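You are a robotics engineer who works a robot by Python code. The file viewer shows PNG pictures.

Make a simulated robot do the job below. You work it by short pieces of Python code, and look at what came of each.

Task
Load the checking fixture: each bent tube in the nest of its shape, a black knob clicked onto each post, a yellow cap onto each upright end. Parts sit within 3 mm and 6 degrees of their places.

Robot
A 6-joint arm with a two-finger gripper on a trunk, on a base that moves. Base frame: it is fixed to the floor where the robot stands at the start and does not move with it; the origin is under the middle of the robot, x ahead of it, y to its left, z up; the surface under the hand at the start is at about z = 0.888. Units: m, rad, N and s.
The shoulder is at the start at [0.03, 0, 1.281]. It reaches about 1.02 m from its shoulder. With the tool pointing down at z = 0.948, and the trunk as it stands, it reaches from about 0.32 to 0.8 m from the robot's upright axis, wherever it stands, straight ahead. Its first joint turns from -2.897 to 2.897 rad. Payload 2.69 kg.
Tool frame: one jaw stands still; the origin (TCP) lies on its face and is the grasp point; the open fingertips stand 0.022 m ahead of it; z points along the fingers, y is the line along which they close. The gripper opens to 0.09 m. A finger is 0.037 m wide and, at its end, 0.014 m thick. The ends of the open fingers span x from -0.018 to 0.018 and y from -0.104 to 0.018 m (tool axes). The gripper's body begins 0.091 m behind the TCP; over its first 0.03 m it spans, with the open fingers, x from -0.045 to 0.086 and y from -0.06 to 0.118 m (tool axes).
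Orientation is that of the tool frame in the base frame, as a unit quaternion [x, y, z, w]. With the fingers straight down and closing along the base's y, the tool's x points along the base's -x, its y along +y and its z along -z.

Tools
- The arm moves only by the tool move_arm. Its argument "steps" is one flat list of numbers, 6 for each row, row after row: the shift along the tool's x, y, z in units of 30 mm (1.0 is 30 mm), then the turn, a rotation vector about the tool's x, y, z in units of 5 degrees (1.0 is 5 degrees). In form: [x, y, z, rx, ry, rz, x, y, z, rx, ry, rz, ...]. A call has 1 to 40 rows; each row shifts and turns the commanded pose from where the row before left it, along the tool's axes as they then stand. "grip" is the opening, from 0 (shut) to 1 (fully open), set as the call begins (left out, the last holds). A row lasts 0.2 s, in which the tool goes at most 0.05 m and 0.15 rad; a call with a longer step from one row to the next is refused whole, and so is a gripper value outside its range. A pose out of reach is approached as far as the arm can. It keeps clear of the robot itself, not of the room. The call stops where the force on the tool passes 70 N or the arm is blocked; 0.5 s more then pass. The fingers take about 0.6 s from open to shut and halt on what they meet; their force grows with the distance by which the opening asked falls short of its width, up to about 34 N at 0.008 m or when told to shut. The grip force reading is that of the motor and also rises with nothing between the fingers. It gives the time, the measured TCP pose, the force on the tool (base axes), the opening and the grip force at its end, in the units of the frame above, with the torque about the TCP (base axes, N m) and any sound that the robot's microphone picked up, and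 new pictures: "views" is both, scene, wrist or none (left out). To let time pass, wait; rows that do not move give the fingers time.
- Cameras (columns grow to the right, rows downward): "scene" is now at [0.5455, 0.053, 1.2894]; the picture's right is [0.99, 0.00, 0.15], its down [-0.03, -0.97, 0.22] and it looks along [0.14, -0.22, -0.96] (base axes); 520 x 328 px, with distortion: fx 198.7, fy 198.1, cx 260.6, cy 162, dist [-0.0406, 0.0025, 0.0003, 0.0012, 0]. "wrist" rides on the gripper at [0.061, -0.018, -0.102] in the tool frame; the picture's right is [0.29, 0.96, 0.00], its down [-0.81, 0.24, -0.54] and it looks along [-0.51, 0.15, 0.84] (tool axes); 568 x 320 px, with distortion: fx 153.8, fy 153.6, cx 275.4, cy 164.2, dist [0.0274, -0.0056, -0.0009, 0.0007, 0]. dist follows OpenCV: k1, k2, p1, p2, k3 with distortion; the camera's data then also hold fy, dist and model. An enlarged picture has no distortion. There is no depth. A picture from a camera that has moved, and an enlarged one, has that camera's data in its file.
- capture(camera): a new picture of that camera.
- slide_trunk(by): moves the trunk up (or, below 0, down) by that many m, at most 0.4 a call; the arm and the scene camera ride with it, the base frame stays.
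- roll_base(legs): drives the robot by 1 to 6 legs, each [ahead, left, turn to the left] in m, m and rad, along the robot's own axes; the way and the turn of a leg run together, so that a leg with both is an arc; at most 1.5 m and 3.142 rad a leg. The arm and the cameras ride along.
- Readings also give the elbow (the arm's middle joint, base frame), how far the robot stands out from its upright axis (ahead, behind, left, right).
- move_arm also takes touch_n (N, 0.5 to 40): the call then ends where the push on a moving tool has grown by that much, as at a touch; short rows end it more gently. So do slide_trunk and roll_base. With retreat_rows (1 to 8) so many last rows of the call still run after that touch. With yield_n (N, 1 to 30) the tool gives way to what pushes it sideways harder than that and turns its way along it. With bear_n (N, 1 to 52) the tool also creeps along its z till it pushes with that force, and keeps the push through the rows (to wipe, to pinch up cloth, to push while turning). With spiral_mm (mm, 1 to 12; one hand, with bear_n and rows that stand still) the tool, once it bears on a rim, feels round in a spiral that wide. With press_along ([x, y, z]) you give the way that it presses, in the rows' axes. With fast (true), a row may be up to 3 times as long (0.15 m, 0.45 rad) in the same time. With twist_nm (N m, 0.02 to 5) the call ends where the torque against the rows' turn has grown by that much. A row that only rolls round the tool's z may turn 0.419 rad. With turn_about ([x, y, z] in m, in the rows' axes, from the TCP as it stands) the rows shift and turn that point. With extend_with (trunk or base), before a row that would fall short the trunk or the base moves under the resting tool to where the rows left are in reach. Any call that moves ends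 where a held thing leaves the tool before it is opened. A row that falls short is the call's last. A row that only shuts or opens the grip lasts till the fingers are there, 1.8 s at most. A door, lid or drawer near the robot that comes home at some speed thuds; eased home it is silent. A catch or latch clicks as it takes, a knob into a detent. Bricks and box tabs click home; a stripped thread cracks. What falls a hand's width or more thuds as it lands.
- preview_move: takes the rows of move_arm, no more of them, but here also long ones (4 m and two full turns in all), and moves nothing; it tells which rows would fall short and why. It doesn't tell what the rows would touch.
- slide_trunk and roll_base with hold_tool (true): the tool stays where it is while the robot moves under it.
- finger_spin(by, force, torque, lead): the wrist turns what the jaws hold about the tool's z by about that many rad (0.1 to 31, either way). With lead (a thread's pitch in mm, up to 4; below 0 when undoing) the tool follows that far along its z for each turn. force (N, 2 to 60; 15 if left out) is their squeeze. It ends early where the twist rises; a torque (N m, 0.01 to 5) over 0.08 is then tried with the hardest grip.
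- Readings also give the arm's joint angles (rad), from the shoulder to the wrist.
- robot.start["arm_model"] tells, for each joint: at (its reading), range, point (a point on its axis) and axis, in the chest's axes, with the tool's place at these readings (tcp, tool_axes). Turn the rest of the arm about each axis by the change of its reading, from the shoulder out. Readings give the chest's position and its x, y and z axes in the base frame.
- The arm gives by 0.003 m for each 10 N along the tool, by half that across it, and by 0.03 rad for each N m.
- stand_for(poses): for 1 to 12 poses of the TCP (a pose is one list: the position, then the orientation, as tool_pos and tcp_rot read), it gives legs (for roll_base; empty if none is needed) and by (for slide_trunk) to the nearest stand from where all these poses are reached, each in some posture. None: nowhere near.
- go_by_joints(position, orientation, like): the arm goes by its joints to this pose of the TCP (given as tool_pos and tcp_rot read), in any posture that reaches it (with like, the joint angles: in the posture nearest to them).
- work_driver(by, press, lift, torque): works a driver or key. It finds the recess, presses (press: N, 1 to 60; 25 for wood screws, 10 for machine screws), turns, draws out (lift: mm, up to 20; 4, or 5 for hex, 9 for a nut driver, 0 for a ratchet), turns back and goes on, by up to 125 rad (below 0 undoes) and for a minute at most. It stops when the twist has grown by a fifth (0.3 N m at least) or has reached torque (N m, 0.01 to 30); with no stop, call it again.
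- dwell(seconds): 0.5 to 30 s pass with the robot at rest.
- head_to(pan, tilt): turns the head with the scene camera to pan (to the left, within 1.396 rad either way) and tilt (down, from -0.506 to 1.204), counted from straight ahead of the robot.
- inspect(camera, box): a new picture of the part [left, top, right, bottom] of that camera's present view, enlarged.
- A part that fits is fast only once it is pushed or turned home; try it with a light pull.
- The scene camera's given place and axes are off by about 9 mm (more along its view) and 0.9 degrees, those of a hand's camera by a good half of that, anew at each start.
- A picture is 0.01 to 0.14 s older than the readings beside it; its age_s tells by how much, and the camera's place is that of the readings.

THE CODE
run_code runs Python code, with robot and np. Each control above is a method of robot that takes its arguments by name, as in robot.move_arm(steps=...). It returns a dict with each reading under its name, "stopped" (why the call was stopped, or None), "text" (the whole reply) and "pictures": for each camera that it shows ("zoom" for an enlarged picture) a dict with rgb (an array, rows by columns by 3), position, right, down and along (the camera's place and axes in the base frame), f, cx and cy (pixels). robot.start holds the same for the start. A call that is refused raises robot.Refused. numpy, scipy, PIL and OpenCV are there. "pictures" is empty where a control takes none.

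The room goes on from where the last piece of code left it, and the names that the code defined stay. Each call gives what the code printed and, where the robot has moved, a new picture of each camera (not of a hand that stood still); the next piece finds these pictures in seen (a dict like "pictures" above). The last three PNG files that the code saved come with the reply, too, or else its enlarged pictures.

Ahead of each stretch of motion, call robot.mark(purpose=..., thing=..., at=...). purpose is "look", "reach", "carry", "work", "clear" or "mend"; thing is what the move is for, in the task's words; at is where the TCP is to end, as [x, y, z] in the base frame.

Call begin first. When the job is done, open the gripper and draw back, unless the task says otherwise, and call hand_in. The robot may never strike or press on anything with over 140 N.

Request:
begin()

```text
The code runs in /workdir/runs/start0.
t: 0.0
tool_pos: [0.5298, -0.038, 1.2311]
tcp_rot: [0.001, 1.0, 0.0, 0.0]
contact_force: [-0.3, 0.3, 0.3]
wrist_torque: [0.01, 0.0, 0.04]
grip_width: 0.09
finger_force: 0.1
joint angles: [0.077, 0.326, 0.0, 1.852, 0.0, 0.96, -0.077]
elbow: [0.1983, -0.0118, 1.6515]
trunk travel left (down, up): [-0.35, 0.19]
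robot x, y, heading: [-0.0015, 0.0013, -0.001]
stands out: [0.587, 0.27, 0.27, 0.27]
chest position: [0.0043, 0.0004, 1.2801]
chest axes: [[1.0, 0.0, -0.0027], [0.0, 1.0, 0.0002], [0.0027, -0.0002, 1.0]]
head pan, tilt: [-0.148, 0.225]
at 0 s; pictures: scene, wrist
```

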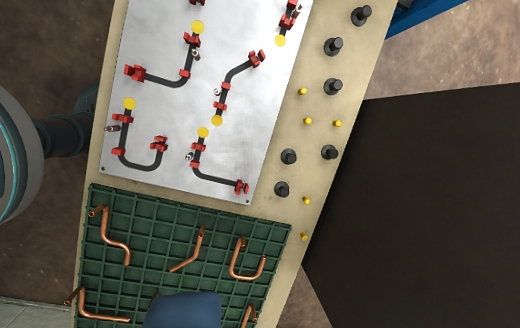

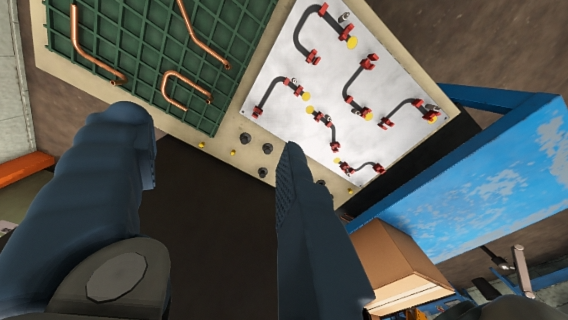

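```python
import numpy as np, cv2
from PIL import Image
s=robot.start
for k,v in s.items():
    if k=='pictures':
        for c,p in v.items():
            print(c,{kk:vv for kk,vv in p.items() if kk!='rgb'}, p['rgb'].shape)
    else: print(k,v)
print([m for m in dir(robot) if not m.startswith('_')])
im=s['pictures']['scene']['rgb']
Image.fromarray(im).resize((1560,984),Image.LANCZOS).save('s0.png')
im=s['pictures']['wrist']['rgb']
Image.fromarray(im).resize((1704,960),Image.LANCZOS).save('w0.png')
```

```text
stopped None
text t: 0.0
tool_pos: [0.5298, -0.038, 1.2311]
tcp_rot: [0.001, 1.0, 0.0, 0.0]
contact_force: [-0.3, 0.3, 0.3]
wrist_torque: [0.01, 0.0, 0.04]
grip_width: 0.09
finger_force: 0.1
joint angles: [0.077, 0.326, 0.0, 1.852, 0.0, 0.96, -0.077]
elbow: [0.1983, -0.0118, 1.6515]
trunk travel left (down, up): [-0.35, 0.19]
robot x, y, heading: [-0.0015, 0.0013, -0.001]
stands out: [0.587, 0.27, 0.27, 0.27]
chest position: [0.0043, 0.0004, 1.2801]
chest axes: [[1.0, 0.0, -0.0027], [0.0, 1.0, 0.0002], [0.0027, -0.0002, 1.0]]
head pan, tilt: [-0.148, 0.225]
t 0.0
tool_pos [0.5298, -0.038, 1.2311]
tcp_rot [0.001, 1.0, 0.0, 0.0]
contact_force [-0.3, 0.3, 0.3]
wrist_torque [0.01, 0.0, 0.04]
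grip_width 0.09
finger_force 0.1
joint angles [0.077, 0.326, 0.0, 1.852, 0.0, 0.96, -0.077]
elbow [0.1983, -0.0118, 1.6515]
trunk travel left (down, up) [-0.35, 0.19]
robot x, y, heading [-0.0015, 0.0013, -0.001]
stands out [0.587, 0.27, 0.27, 0.27]
chest position [0.0043, 0.0004, 1.2801]
chest axes [[1.0, 0.0, -0.0027], [0.0, 1.0, 0.0002], [0.0027, -0.0002, 1.0]]
head pan, tilt [-0.148, 0.225]
scene {'position': array([0.5455, 0.053 , 1.2894]), 'right': array([9.892e-01, 1.000e-04, 1.466e-01]), 'down': array([-0.0326, -0.9749,  0.2203]), 'along': array([ 0.1429, -0.2227, -0.9644]), 'f': 198.7, 'cx': 260.6, 'cy': 162.0, 'fy': 198.1, 'dist': array([-0.0406,  0.0025,  0.0003,  0.0012,  0.    ]), 'model': 'radial', 'age_s': 0.034} (328, 520, 3)
wrist {'position': array([ 0.4688, -0.0572,  1.3348]), 'right': array([-2.877e-01,  9.578e-01, -8.000e-04]), 'down': array([0.8094, 0.2435, 0.5343]), 'along': array([ 0.512 ,  0.1531, -0.8452]), 'f': 153.8, 'cx': 275.4, 'cy': 164.2, 'fy': 153.6, 'dist': array([ 0.0274, -0.0056, -0.0009,  0.0007,  0.    ]), 'model': 'radial', 'age_s': 0.032} (320, 568, 3)
arm_model {'at': [0.07679, 0.32707, 0.0, 1.85267, 0.0, 0.96011, -0.07679], 'range': [[-2.86234, 2.86234], [-1.46608, 2.05949], [0.0, 0.0], [0.03491, 2.56563], [-2.86234, 2.86234], [-2.00713, 2.00713], [-3.00197, 3.00197]], 'point': [[0.027, 0.0002, -0.1724], [0.0265, 0.0003, 0.0007], [0.0652, -0.0027, 0.1161], [0.1928, -0.0125, 0.3726], [0.3134, -0.0218, 0.3368], [0.522, -0.0379, 0.1918], [0.5223, -0.0379, 0.1218]], 'axis': [[0.0027, -0.0002, -1.0], [0.0767, 0.9971, 0.0], [0.0, 0.0, 0.0], [0.0767, 0.9971, 0.0], [0.8194, -0.063, -0.5698], [0.0767, 0.9971, 0.0], [0.0045, -0.0003, -1.0]], 'slides': [False, False, False, False, False, False, False], 'tcp': [0.5231, -0.0379, -0.0462], 'tool_axes':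 [[-1.0, -0.0001, -0.0045], [-0.0001, 1.0, -0.0003], [0.0045, -0.0003, -1.0]]}
['Refused', 'start']
at 0 s; pictures: s0.png, w0.png
```

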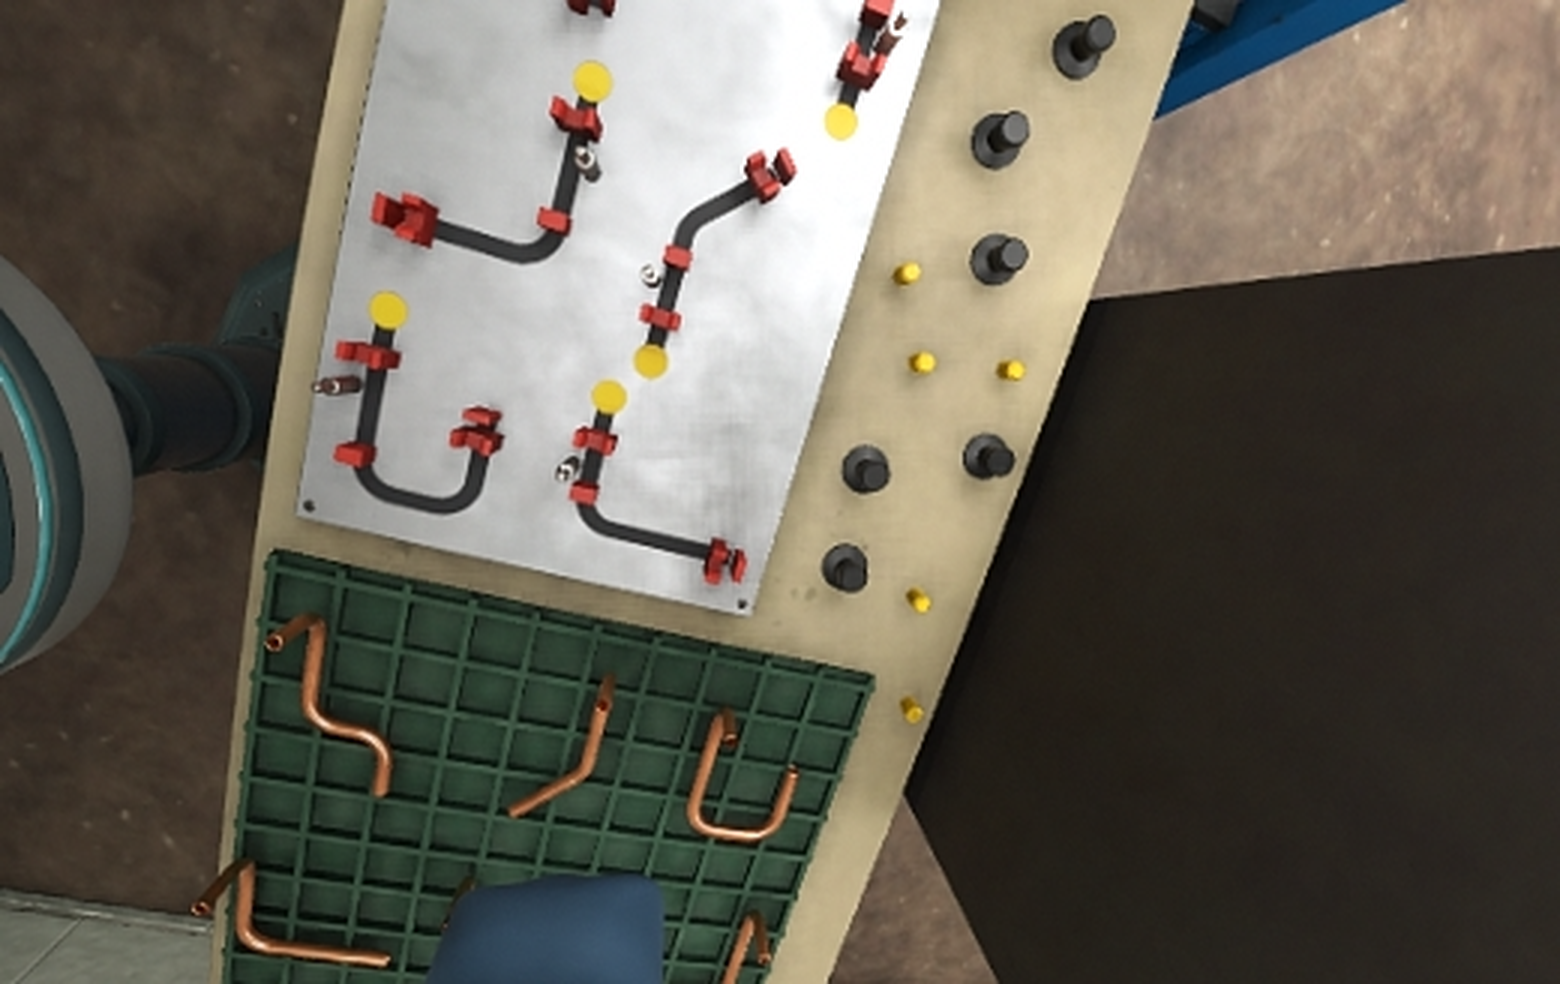

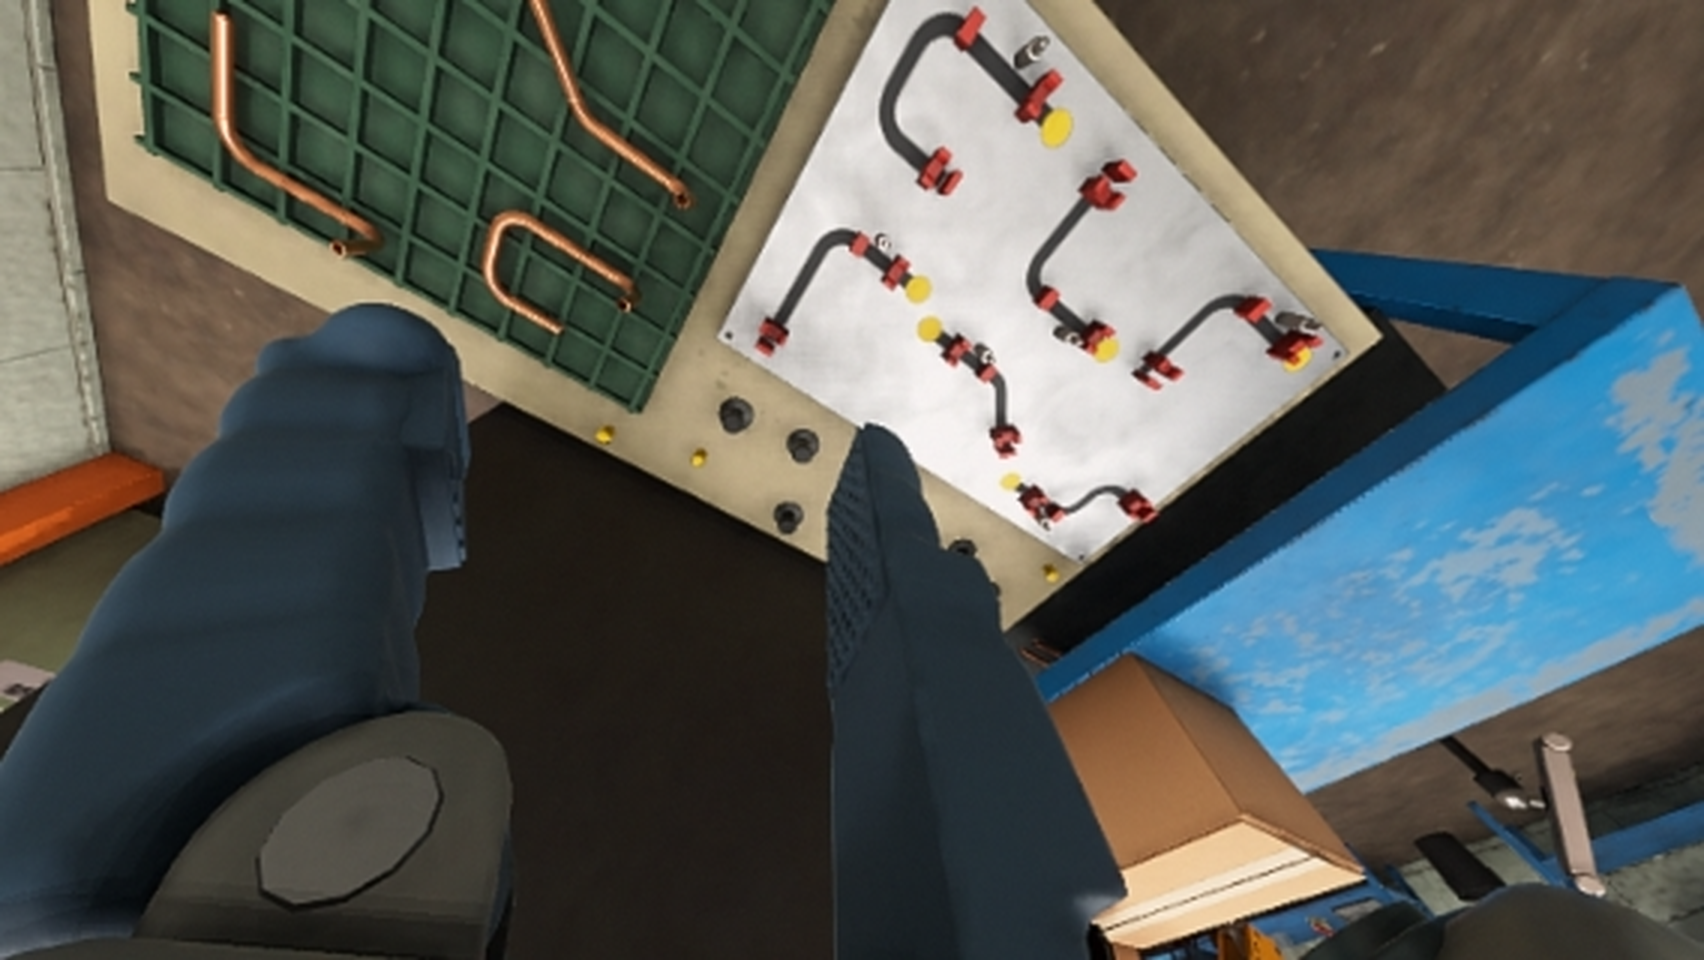

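```python
r=robot.inspect(camera='scene',box=[90,80,200,190])
print(r['text']); p=r['pictures']['zoom']; print({k:v for k,v in p.items() if k!='rgb'},p['rgb'].shape)
r=robot.inspect(camera='scene',box=[170,30,290,150])
r=robot.inspect(camera='scene',box=[260,0,390,130])
```

```text
2.85 times; it has an f, cx and cy of its own
{'position': array([0.5455, 0.053 , 1.2894]), 'right': array([9.892e-01, 1.000e-04, 1.466e-01]), 'down': array([-0.0326, -0.9749,  0.2203]), 'along': array([ 0.1429, -0.2227, -0.9644]), 'f': 566.9, 'cx': 600.8, 'cy': 244.6, 'age_s': 0.034} (327, 520, 3)
at 0 s; pictures: 002_zoom.png, 003_zoom.png, 004_zoom.png
```

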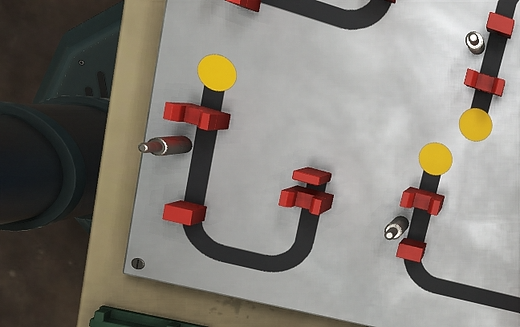

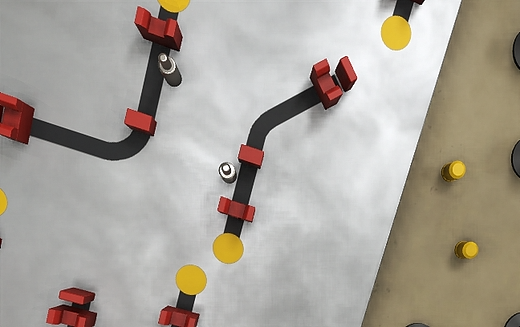

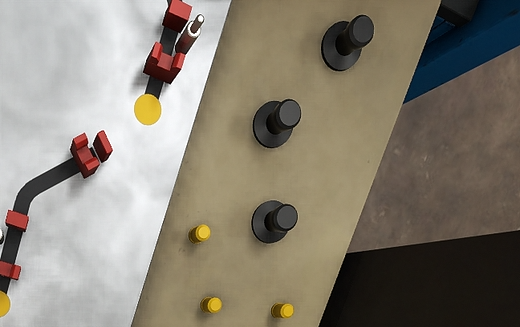

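```python
import os, time, pickle
from scipy.spatial.transform import Rotation as Rot
SZ={'scene':(520,328),'wrist':(568,320)}
def grab(camera, box=None, zoom=6.0):
    """tiles of enlarged pictures -> one pinhole mosaic"""
    W,H=SZ[camera]
    if box is None: box=[0,0,W,H]
    tw,th=W/zoom,H/zoom
    nx=max(1,int(np.ceil((box[2]-box[0]-4)/(tw*0.9)))); ny=max(1,int(np.ceil((box[3]-box[1]-4)/(th*0.88))))
    xs=np.linspace(box[0],box[2]-tw,nx) if nx>1 else [(box[0]+box[2]-tw)/2]
    ys=np.linspace(box[1],box[3]-th,ny) if ny>1 else [(box[1]+box[3]-th)/2]
    tiles=[]
    for y in ys:
        for x in xs:
            x=min(max(x,0),W-tw); y=min(max(y,0),H-th)
            r=robot.inspect(camera=camera,box=[float(x),float(y),float(x+tw),float(y+th)])
            tiles.append(r['pictures']['zoom'])
    return tiles
t0=time.time()
tl=grab('scene',[60,0,400,328])
print(len(tl),time.time()-t0)
for t in tl[:6]: print(t['f'],t['cx'],t['cy'],t['rgb'].shape)
print(os.listdir('.')[:10])
```

```text
35 15.878343105316162
1002.8 1103.6 886.1 (327, 520, 3)
1053.3 780.4 906.9 (327, 520, 3)
1093.8 435.7 927.2 (327, 520, 3)
1102.3 72.8 932.4 (327, 520, 3)
1061.2 -272.5 910.8 (327, 520, 3)
1058.3 1138.8 663.1 (327, 520, 3)
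['now.json', '.link', 's0.png', '.new', '.mark', '.shown', 'printed.txt', 'w0.png', 'pics']
at 0 s; pictures: 037_zoom.png, 038_zoom.png, 039_zoom.png
```

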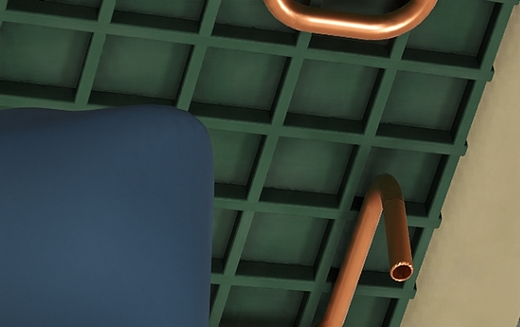

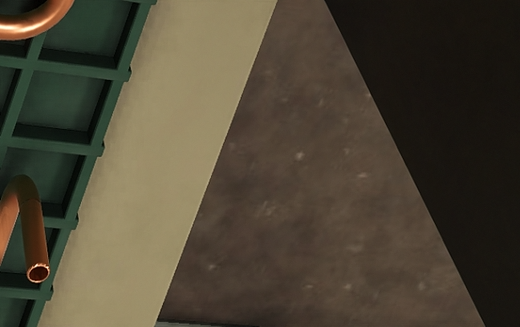

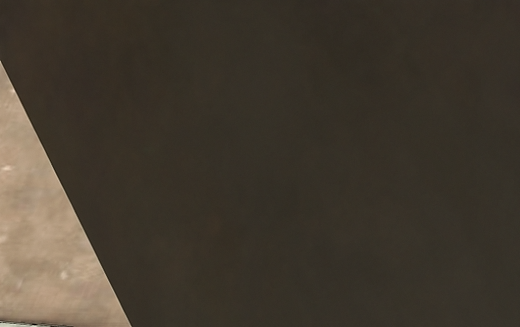

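```python
def mosaic(tiles,F=None):
    if F is None: F=float(np.median([t['f'] for t in tiles]))
    ext=[]
    for t in tiles:
        h,w=t['rgb'].shape[:2]
        ext.append([(0-t['cx'])/t['f'],(0-t['cy'])/t['f'],(w-1-t['cx'])/t['f'],(h-1-t['cy'])/t['f']])
    ext=np.array(ext); x0,y0=ext[:,0].min(),ext[:,1].min(); x1,y1=ext[:,2].max(),ext[:,3].max()
    cx,cy=-x0*F,-y0*F; W=int((x1-x0)*F)+1; H=int((y1-y0)*F)+1
    acc=np.zeros((H,W,3),np.float32); wt=np.zeros((H,W),np.float32)
    for t in tiles:
        h,w=t['rgb'].shape[:2]; k=F/t['f']
        M=np.array([[k,0,cx-k*t['cx']],[0,k,cy-k*t['cy']]])
        wx=np.minimum(np.arange(w),np.arange(w)[::-1])+0.5; wy=np.minimum(np.arange(h),np.arange(h)[::-1])+0.5
        ww=(np.minimum(wx[None,:],wy[:,None])).astype(np.float32)**2
        a=cv2.warpAffine(t['rgb'].astype(np.float32),M,(W,H),flags=cv2.INTER_CUBIC,borderMode=cv2.BORDER_REPLICATE)
        b=cv2.warpAffine(ww,M,(W,H),flags=cv2.INTER_LINEAR)
        acc+=a*b[...,None]; wt+=b
    img=np.clip(acc/np.maximum(wt,1e-6)[...,None],0,255).astype(np.uint8)
    t=tiles[0]
    return dict(rgb=img,f=F,cx=cx,cy=cy,position=np.array(t['position']),right=np.array(t['right']),down=np.array(t['down']),along=np.array(t['along']))
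def save(img,name): Image.fromarray(img).save(name)
S0=mosaic(tl); print(S0['rgb'].shape,S0['f'],S0['cx'],S0['cy']); save(S0['rgb'],'S0.png')
```

```text
(1988, 2055, 3) 1112.6 1224.7697846031115 983.1221180694056
at 0 s; pictures: none, as the robot has not moved
```

View /workdir/runs/start0/S0.png

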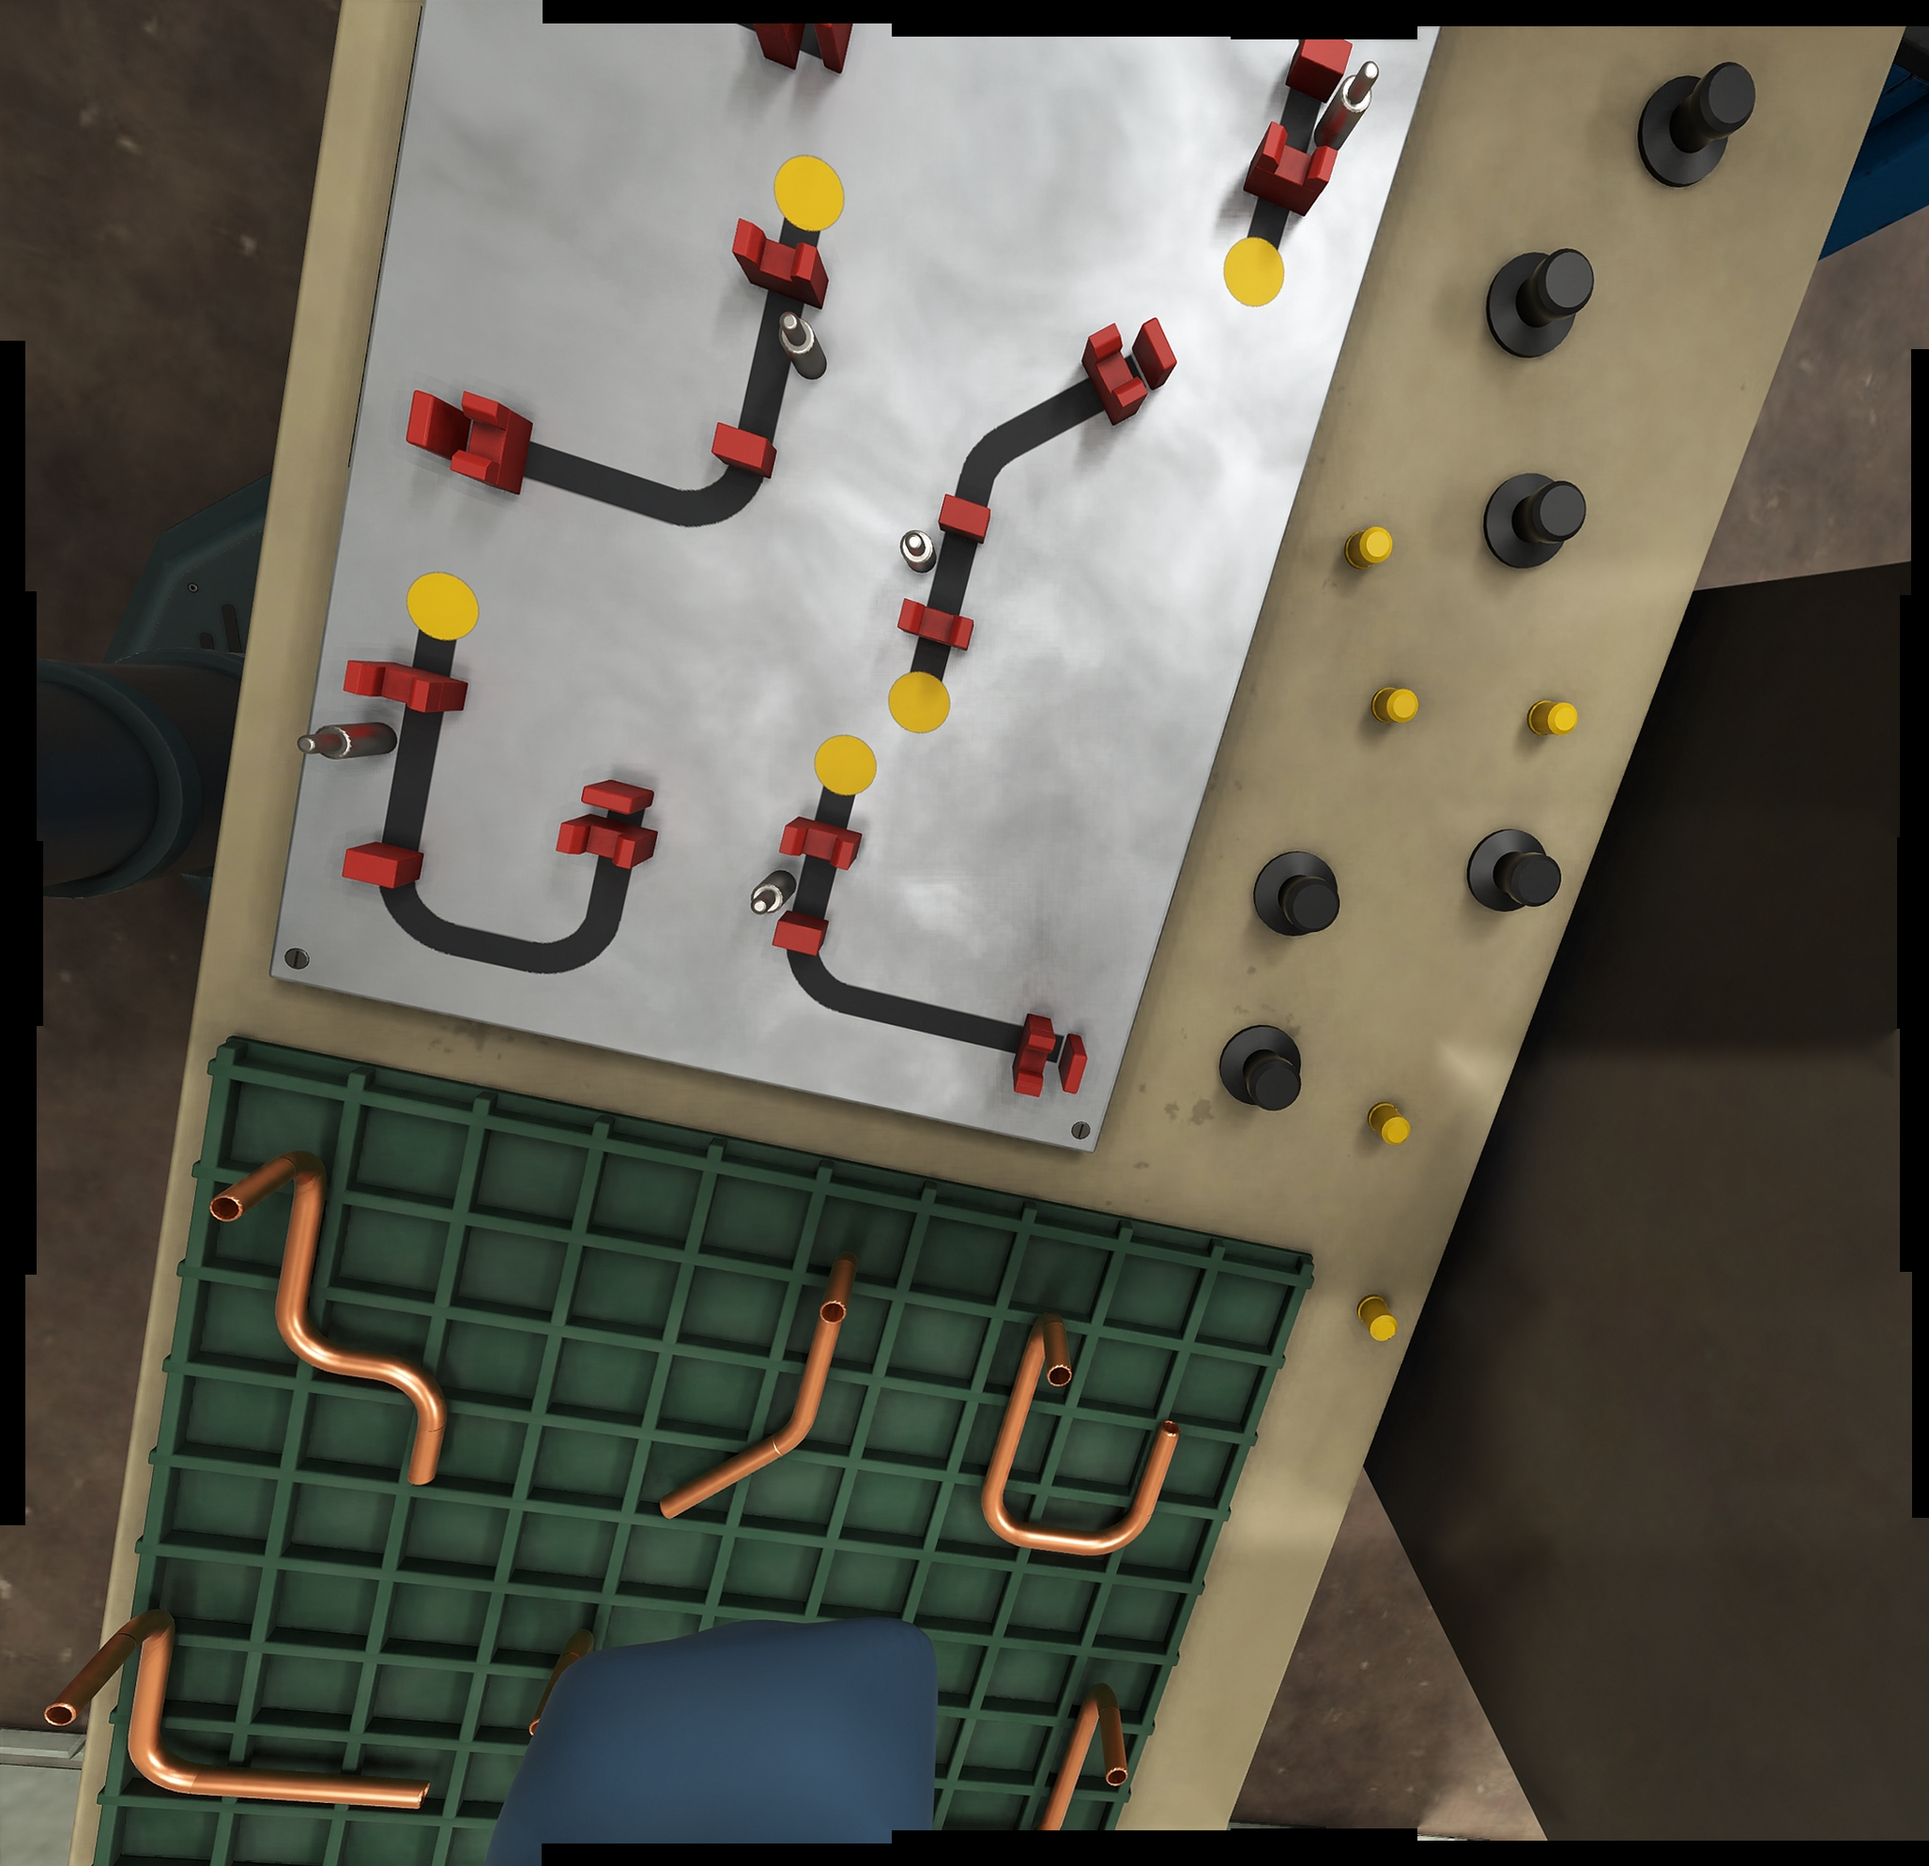

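```python
tw=grab('wrist',[20,0,470,215])
W0=mosaic(tw); print(W0['rgb'].shape,W0['f'],W0['cx'],W0['cy']); save(W0['rgb'],'W0.png')
for i in range(3): save(np.zeros((8,8,3),np.uint8),f'z{i}.png')
```

```text
(1278, 2659, 3) 928.55 1508.4938576658055 971.5953642384105
at 0 s; pictures: z0.png, z1.png, z2.png
```

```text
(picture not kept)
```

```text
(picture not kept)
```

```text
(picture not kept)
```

View /workdir/runs/start0/W0.png

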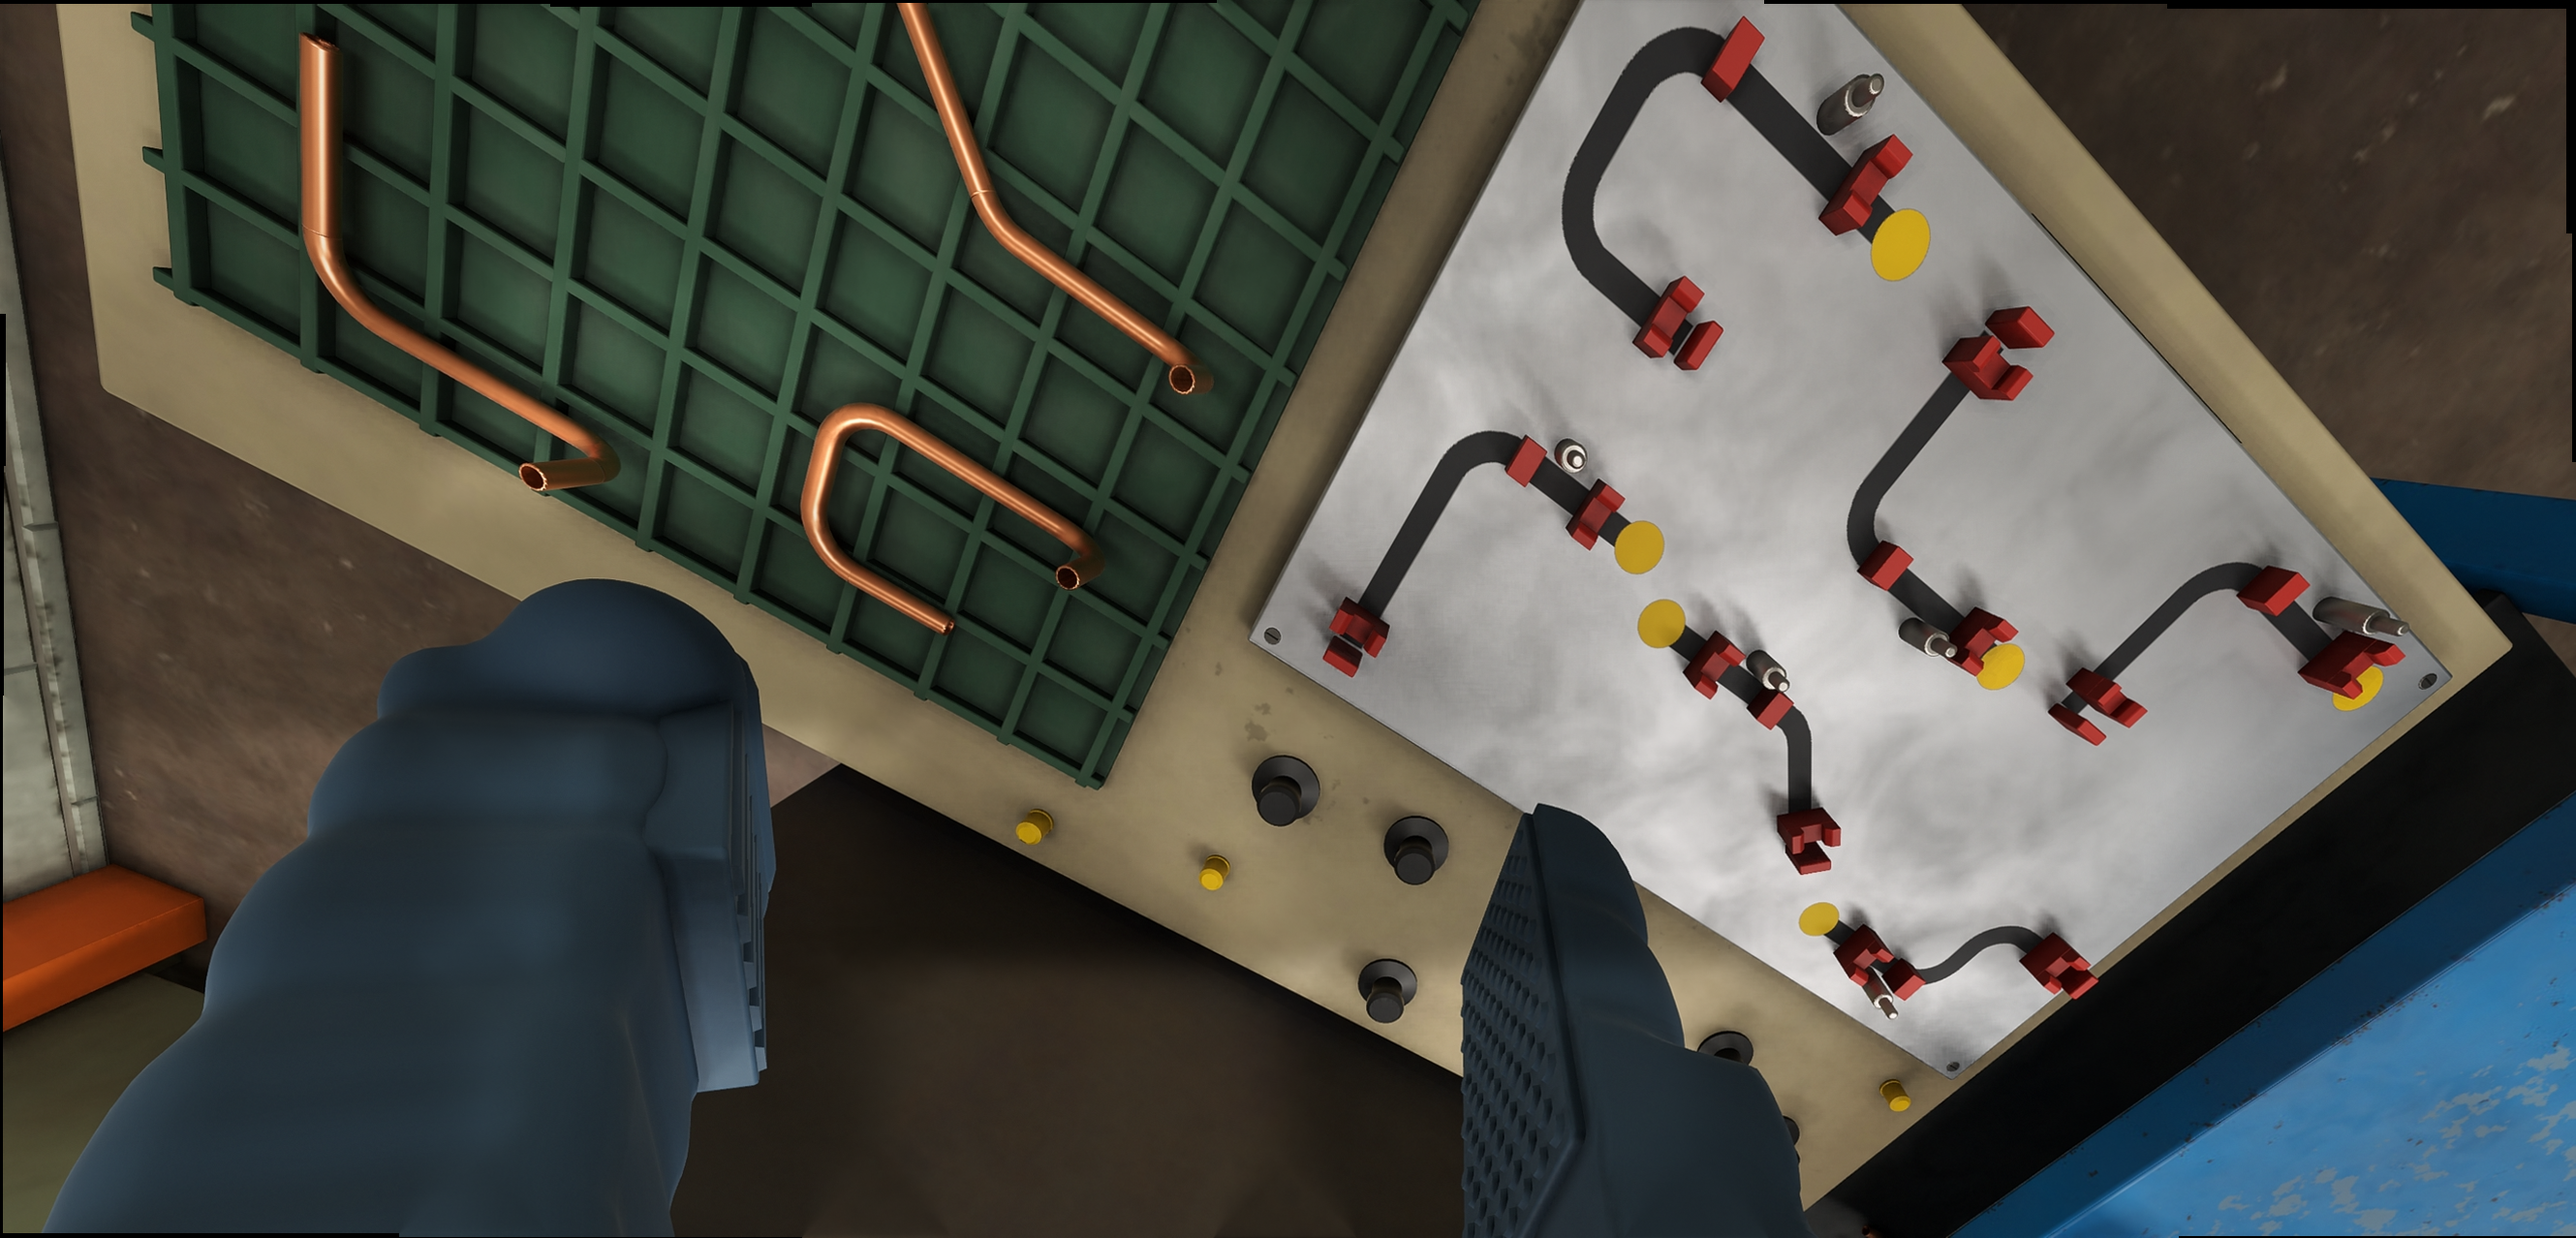

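```python
def camR(c): return np.array([c['right'],c['down'],c['along']],float).T
def ortho(R):
    u,_,vt=np.linalg.svd(R); return u@vt
def proj(c,P):
    P=np.asarray(P,float); q=(P-c['position'])@ortho(camR(c))
    return np.stack([c['f']*q[...,0]/q[...,2]+c['cx'],c['f']*q[...,1]/q[...,2]+c['cy']],-1)
def ray(c,uv):
    uv=np.asarray(uv,float); d=np.stack([(uv[...,0]-c['cx'])/c['f'],(uv[...,1]-c['cy'])/c['f'],np.ones(uv.shape[:-1])],-1)@ortho(camR(c)).T
    return d/np.linalg.norm(d,axis=-1,keepdims=True)
def onz(c,uv,z):
    d=ray(c,uv); t=(z-c['position'][2])/d[...,2]; return c['position']+d*t[...,None]
def rect(c,z,x0,x1,y0,y1,res=0.0005,grid=0.05):
    xs=np.arange(x0,x1,res); ys=np.arange(y1,y0,-res)
    X,Y=np.meshgrid(xs,ys); P=np.stack([X,Y,np.full_like(X,z)],-1)
    uv=proj(c,P).astype(np.float32)
    im=cv2.remap(c['rgb'],uv[...,0],uv[...,1],cv2.INTER_LINEAR)
    if grid:
        for gx in np.arange(np.ceil(x0/grid)*grid,x1,grid):
            u=int(round((gx-x0)/res)); cv2.line(im,(u,0),(u,10),(0,255,255),1); cv2.putText(im,f'{gx:.2f}',(u+2,20),0,0.4,(0,255,255),1)
        for gy in np.arange(np.ceil(y0/grid)*grid,y1,grid):
            v=int(round((y1-gy)/res)); cv2.line(im,(0,v),(10,v),(0,255,255),1); cv2.putText(im,f'{gy:.2f}',(12,v+4),0,0.4,(0,255,255),1)
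    return im
a=rect(S0,0.888,0.2,0.95,-0.65,0.4,0.001); b=rect(W0,0.888,0.2,0.95,-0.65,0.4,0.001)
save(np.hstack([a,b]),'r.png')
```

```text
at 0 s; pictures: r.png
```

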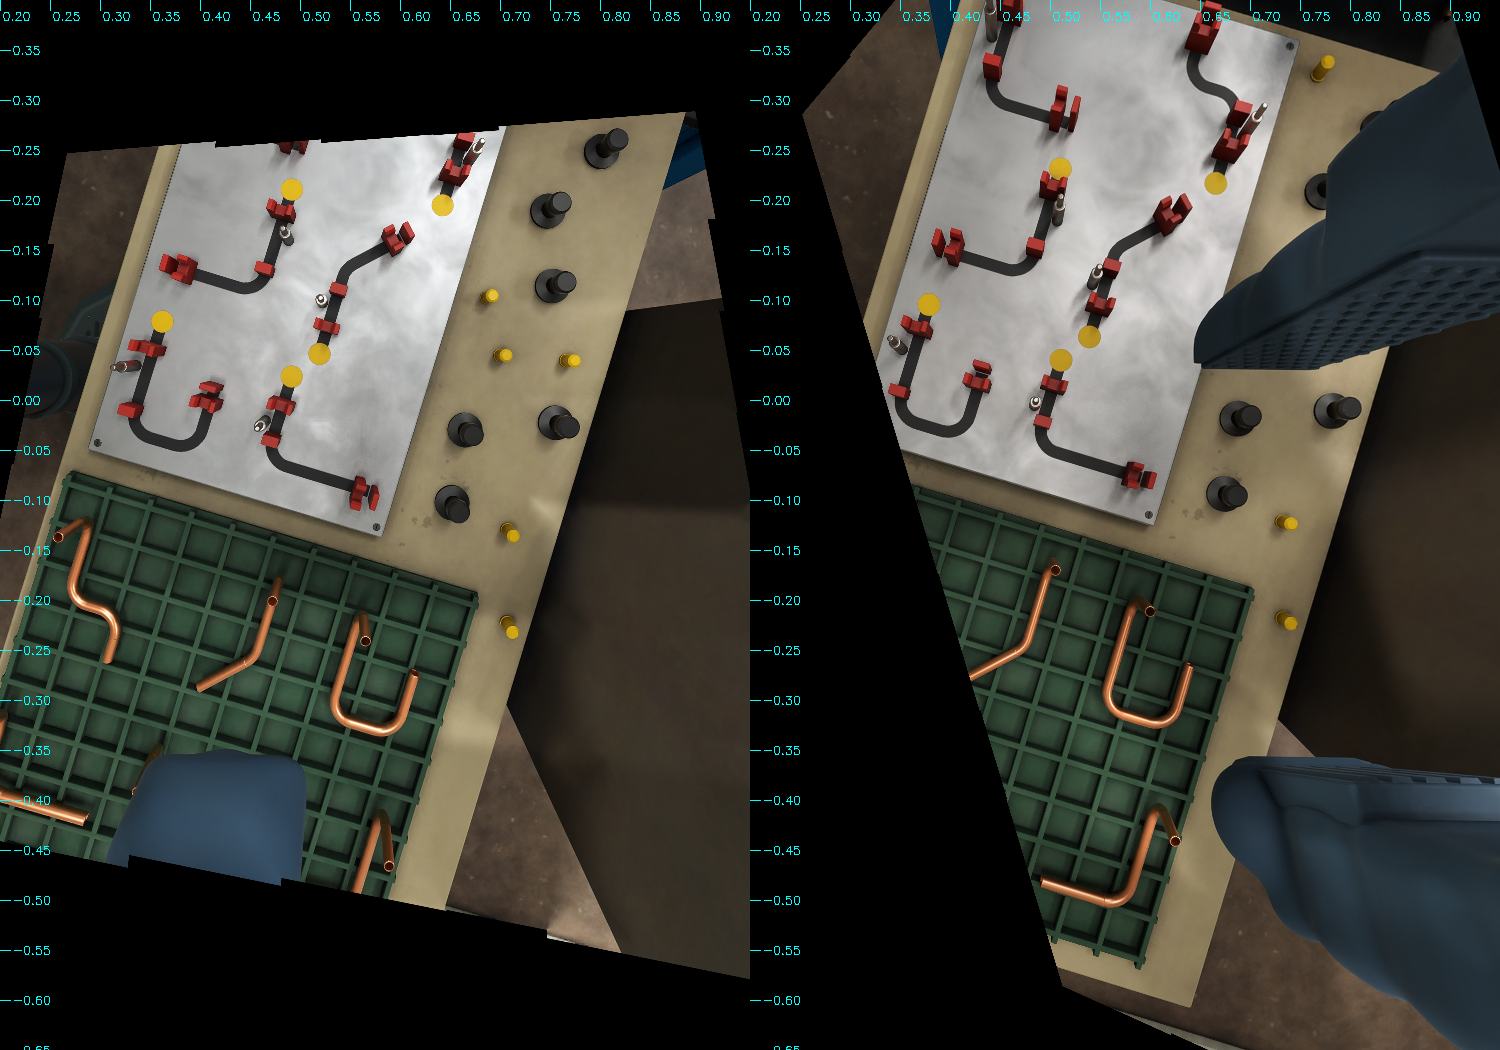

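```python
def quiet():
    save(np.zeros((4,4,3),np.uint8),'z0.png')
robot.mark(purpose='look',thing='checking fixture',at=[0.5298,-0.038,1.2311])
r=robot.head_to(pan=0.3,tilt=0.225)
print(r['text']); p=r['pictures']['scene']; print({k:v for k,v in p.items() if k!='rgb'})
```

```text
t: 1.3
tool_pos: [0.5301, -0.0382, 1.2309]
tcp_rot: [0.001, 1.0, 0.0, 0.0]
contact_force: [0.6, 0.8, -0.3]
wrist_torque: [0.02, 0.02, 0.01]
grip_width: 0.09
finger_force: 0.1
joint angles: [0.077, 0.328, 0.0, 1.852, 0.0, 0.962, -0.077]
elbow: [0.1978, -0.0135, 1.649]
trunk travel left (down, up): [-0.35, 0.19]
robot x, y, heading: [-0.0015, 0.0013, -0.001]
stands out: [0.58, 0.27, 0.27, 0.27]
chest position: [0.0043, 0.0005, 1.2801]
chest axes: [[1.0, 0.0, -0.0027], [0.0, 1.0, 0.0002], [0.0027, -0.0002, 1.0]]
head pan, tilt: [0.302, 0.225]
{'position': array([0.4988, 0.0528, 1.2929]), 'right': array([ 9.544e-01,  2.000e-04, -2.986e-01]), 'down': array([ 0.0667, -0.9749,  0.2124]), 'along': array([-0.291 , -0.2226, -0.9305]), 'f': 198.7, 'cx': 260.6, 'cy': 162.0, 'fy': 198.1, 'dist': array([-0.0406,  0.0025,  0.0003,  0.0012,  0.    ]), 'model': 'radial', 'age_s': 0.038}
at 1 s; pictures: scene, wrist
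```

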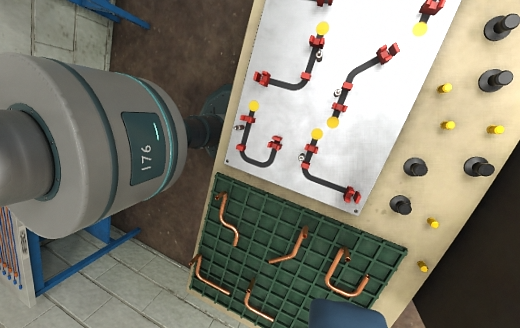

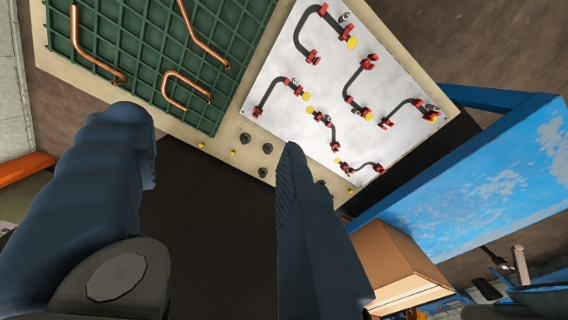

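```python
R1=r
S1=mosaic(grab('scene',[185,0,520,328])); save(S1['rgb'],'S1.png')
print(S1['rgb'].shape, S1['position'])
r=robot.head_to(pan=-0.148,tilt=-0.25); R2=r
print(r['text']); p=r['pictures']['scene']; print({k:v for k,v in p.items() if k!='rgb'})
S2=mosaic(grab('scene',[100,0,460,328])); save(S2['rgb'],'S2.png')
quiet()
```

```text
(2012, 2034, 3) [0.4988 0.0528 1.2929]
t: 2.6
tool_pos: [0.5301, -0.0382, 1.2309]
tcp_rot: [0.001, 1.0, 0.0, 0.0]
contact_force: [-0.6, -0.6, -0.5]
wrist_torque: [-0.02, 0.01, 0.0]
grip_width: 0.09
finger_force: 0.1
joint angles: [0.077, 0.328, 0.0, 1.852, 0.0, 0.962, -0.077]
elbow: [0.1978, -0.0135, 1.649]
trunk travel left (down, up): [-0.35, 0.19]
robot x, y, heading: [-0.0015, 0.0013, -0.001]
stands out: [0.587, 0.27, 0.27, 0.27]
chest position: [0.0043, 0.0005, 1.2801]
chest axes: [[1.0, 0.0, -0.0027], [0.0, 1.0, 0.0002], [0.0027, -0.0002, 1.0]]
head pan, tilt: [-0.15, -0.251]
{'position': array([0.5441, 0.101 , 1.3015]), 'right': array([9.892e-01, 1.000e-04, 1.468e-01]), 'down': array([ 0.0365, -0.9687, -0.2454]), 'along': array([ 0.1422,  0.2481, -0.9582]), 'f': 198.7, 'cx': 260.6, 'cy': 162.0, 'fy': 198.1, 'dist': array([-0.0406,  0.0025,  0.0003,  0.0012,  0.    ]), 'model': 'radial', 'age_s': 0.03}
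at 3 s; pictures: scene, wrist
```

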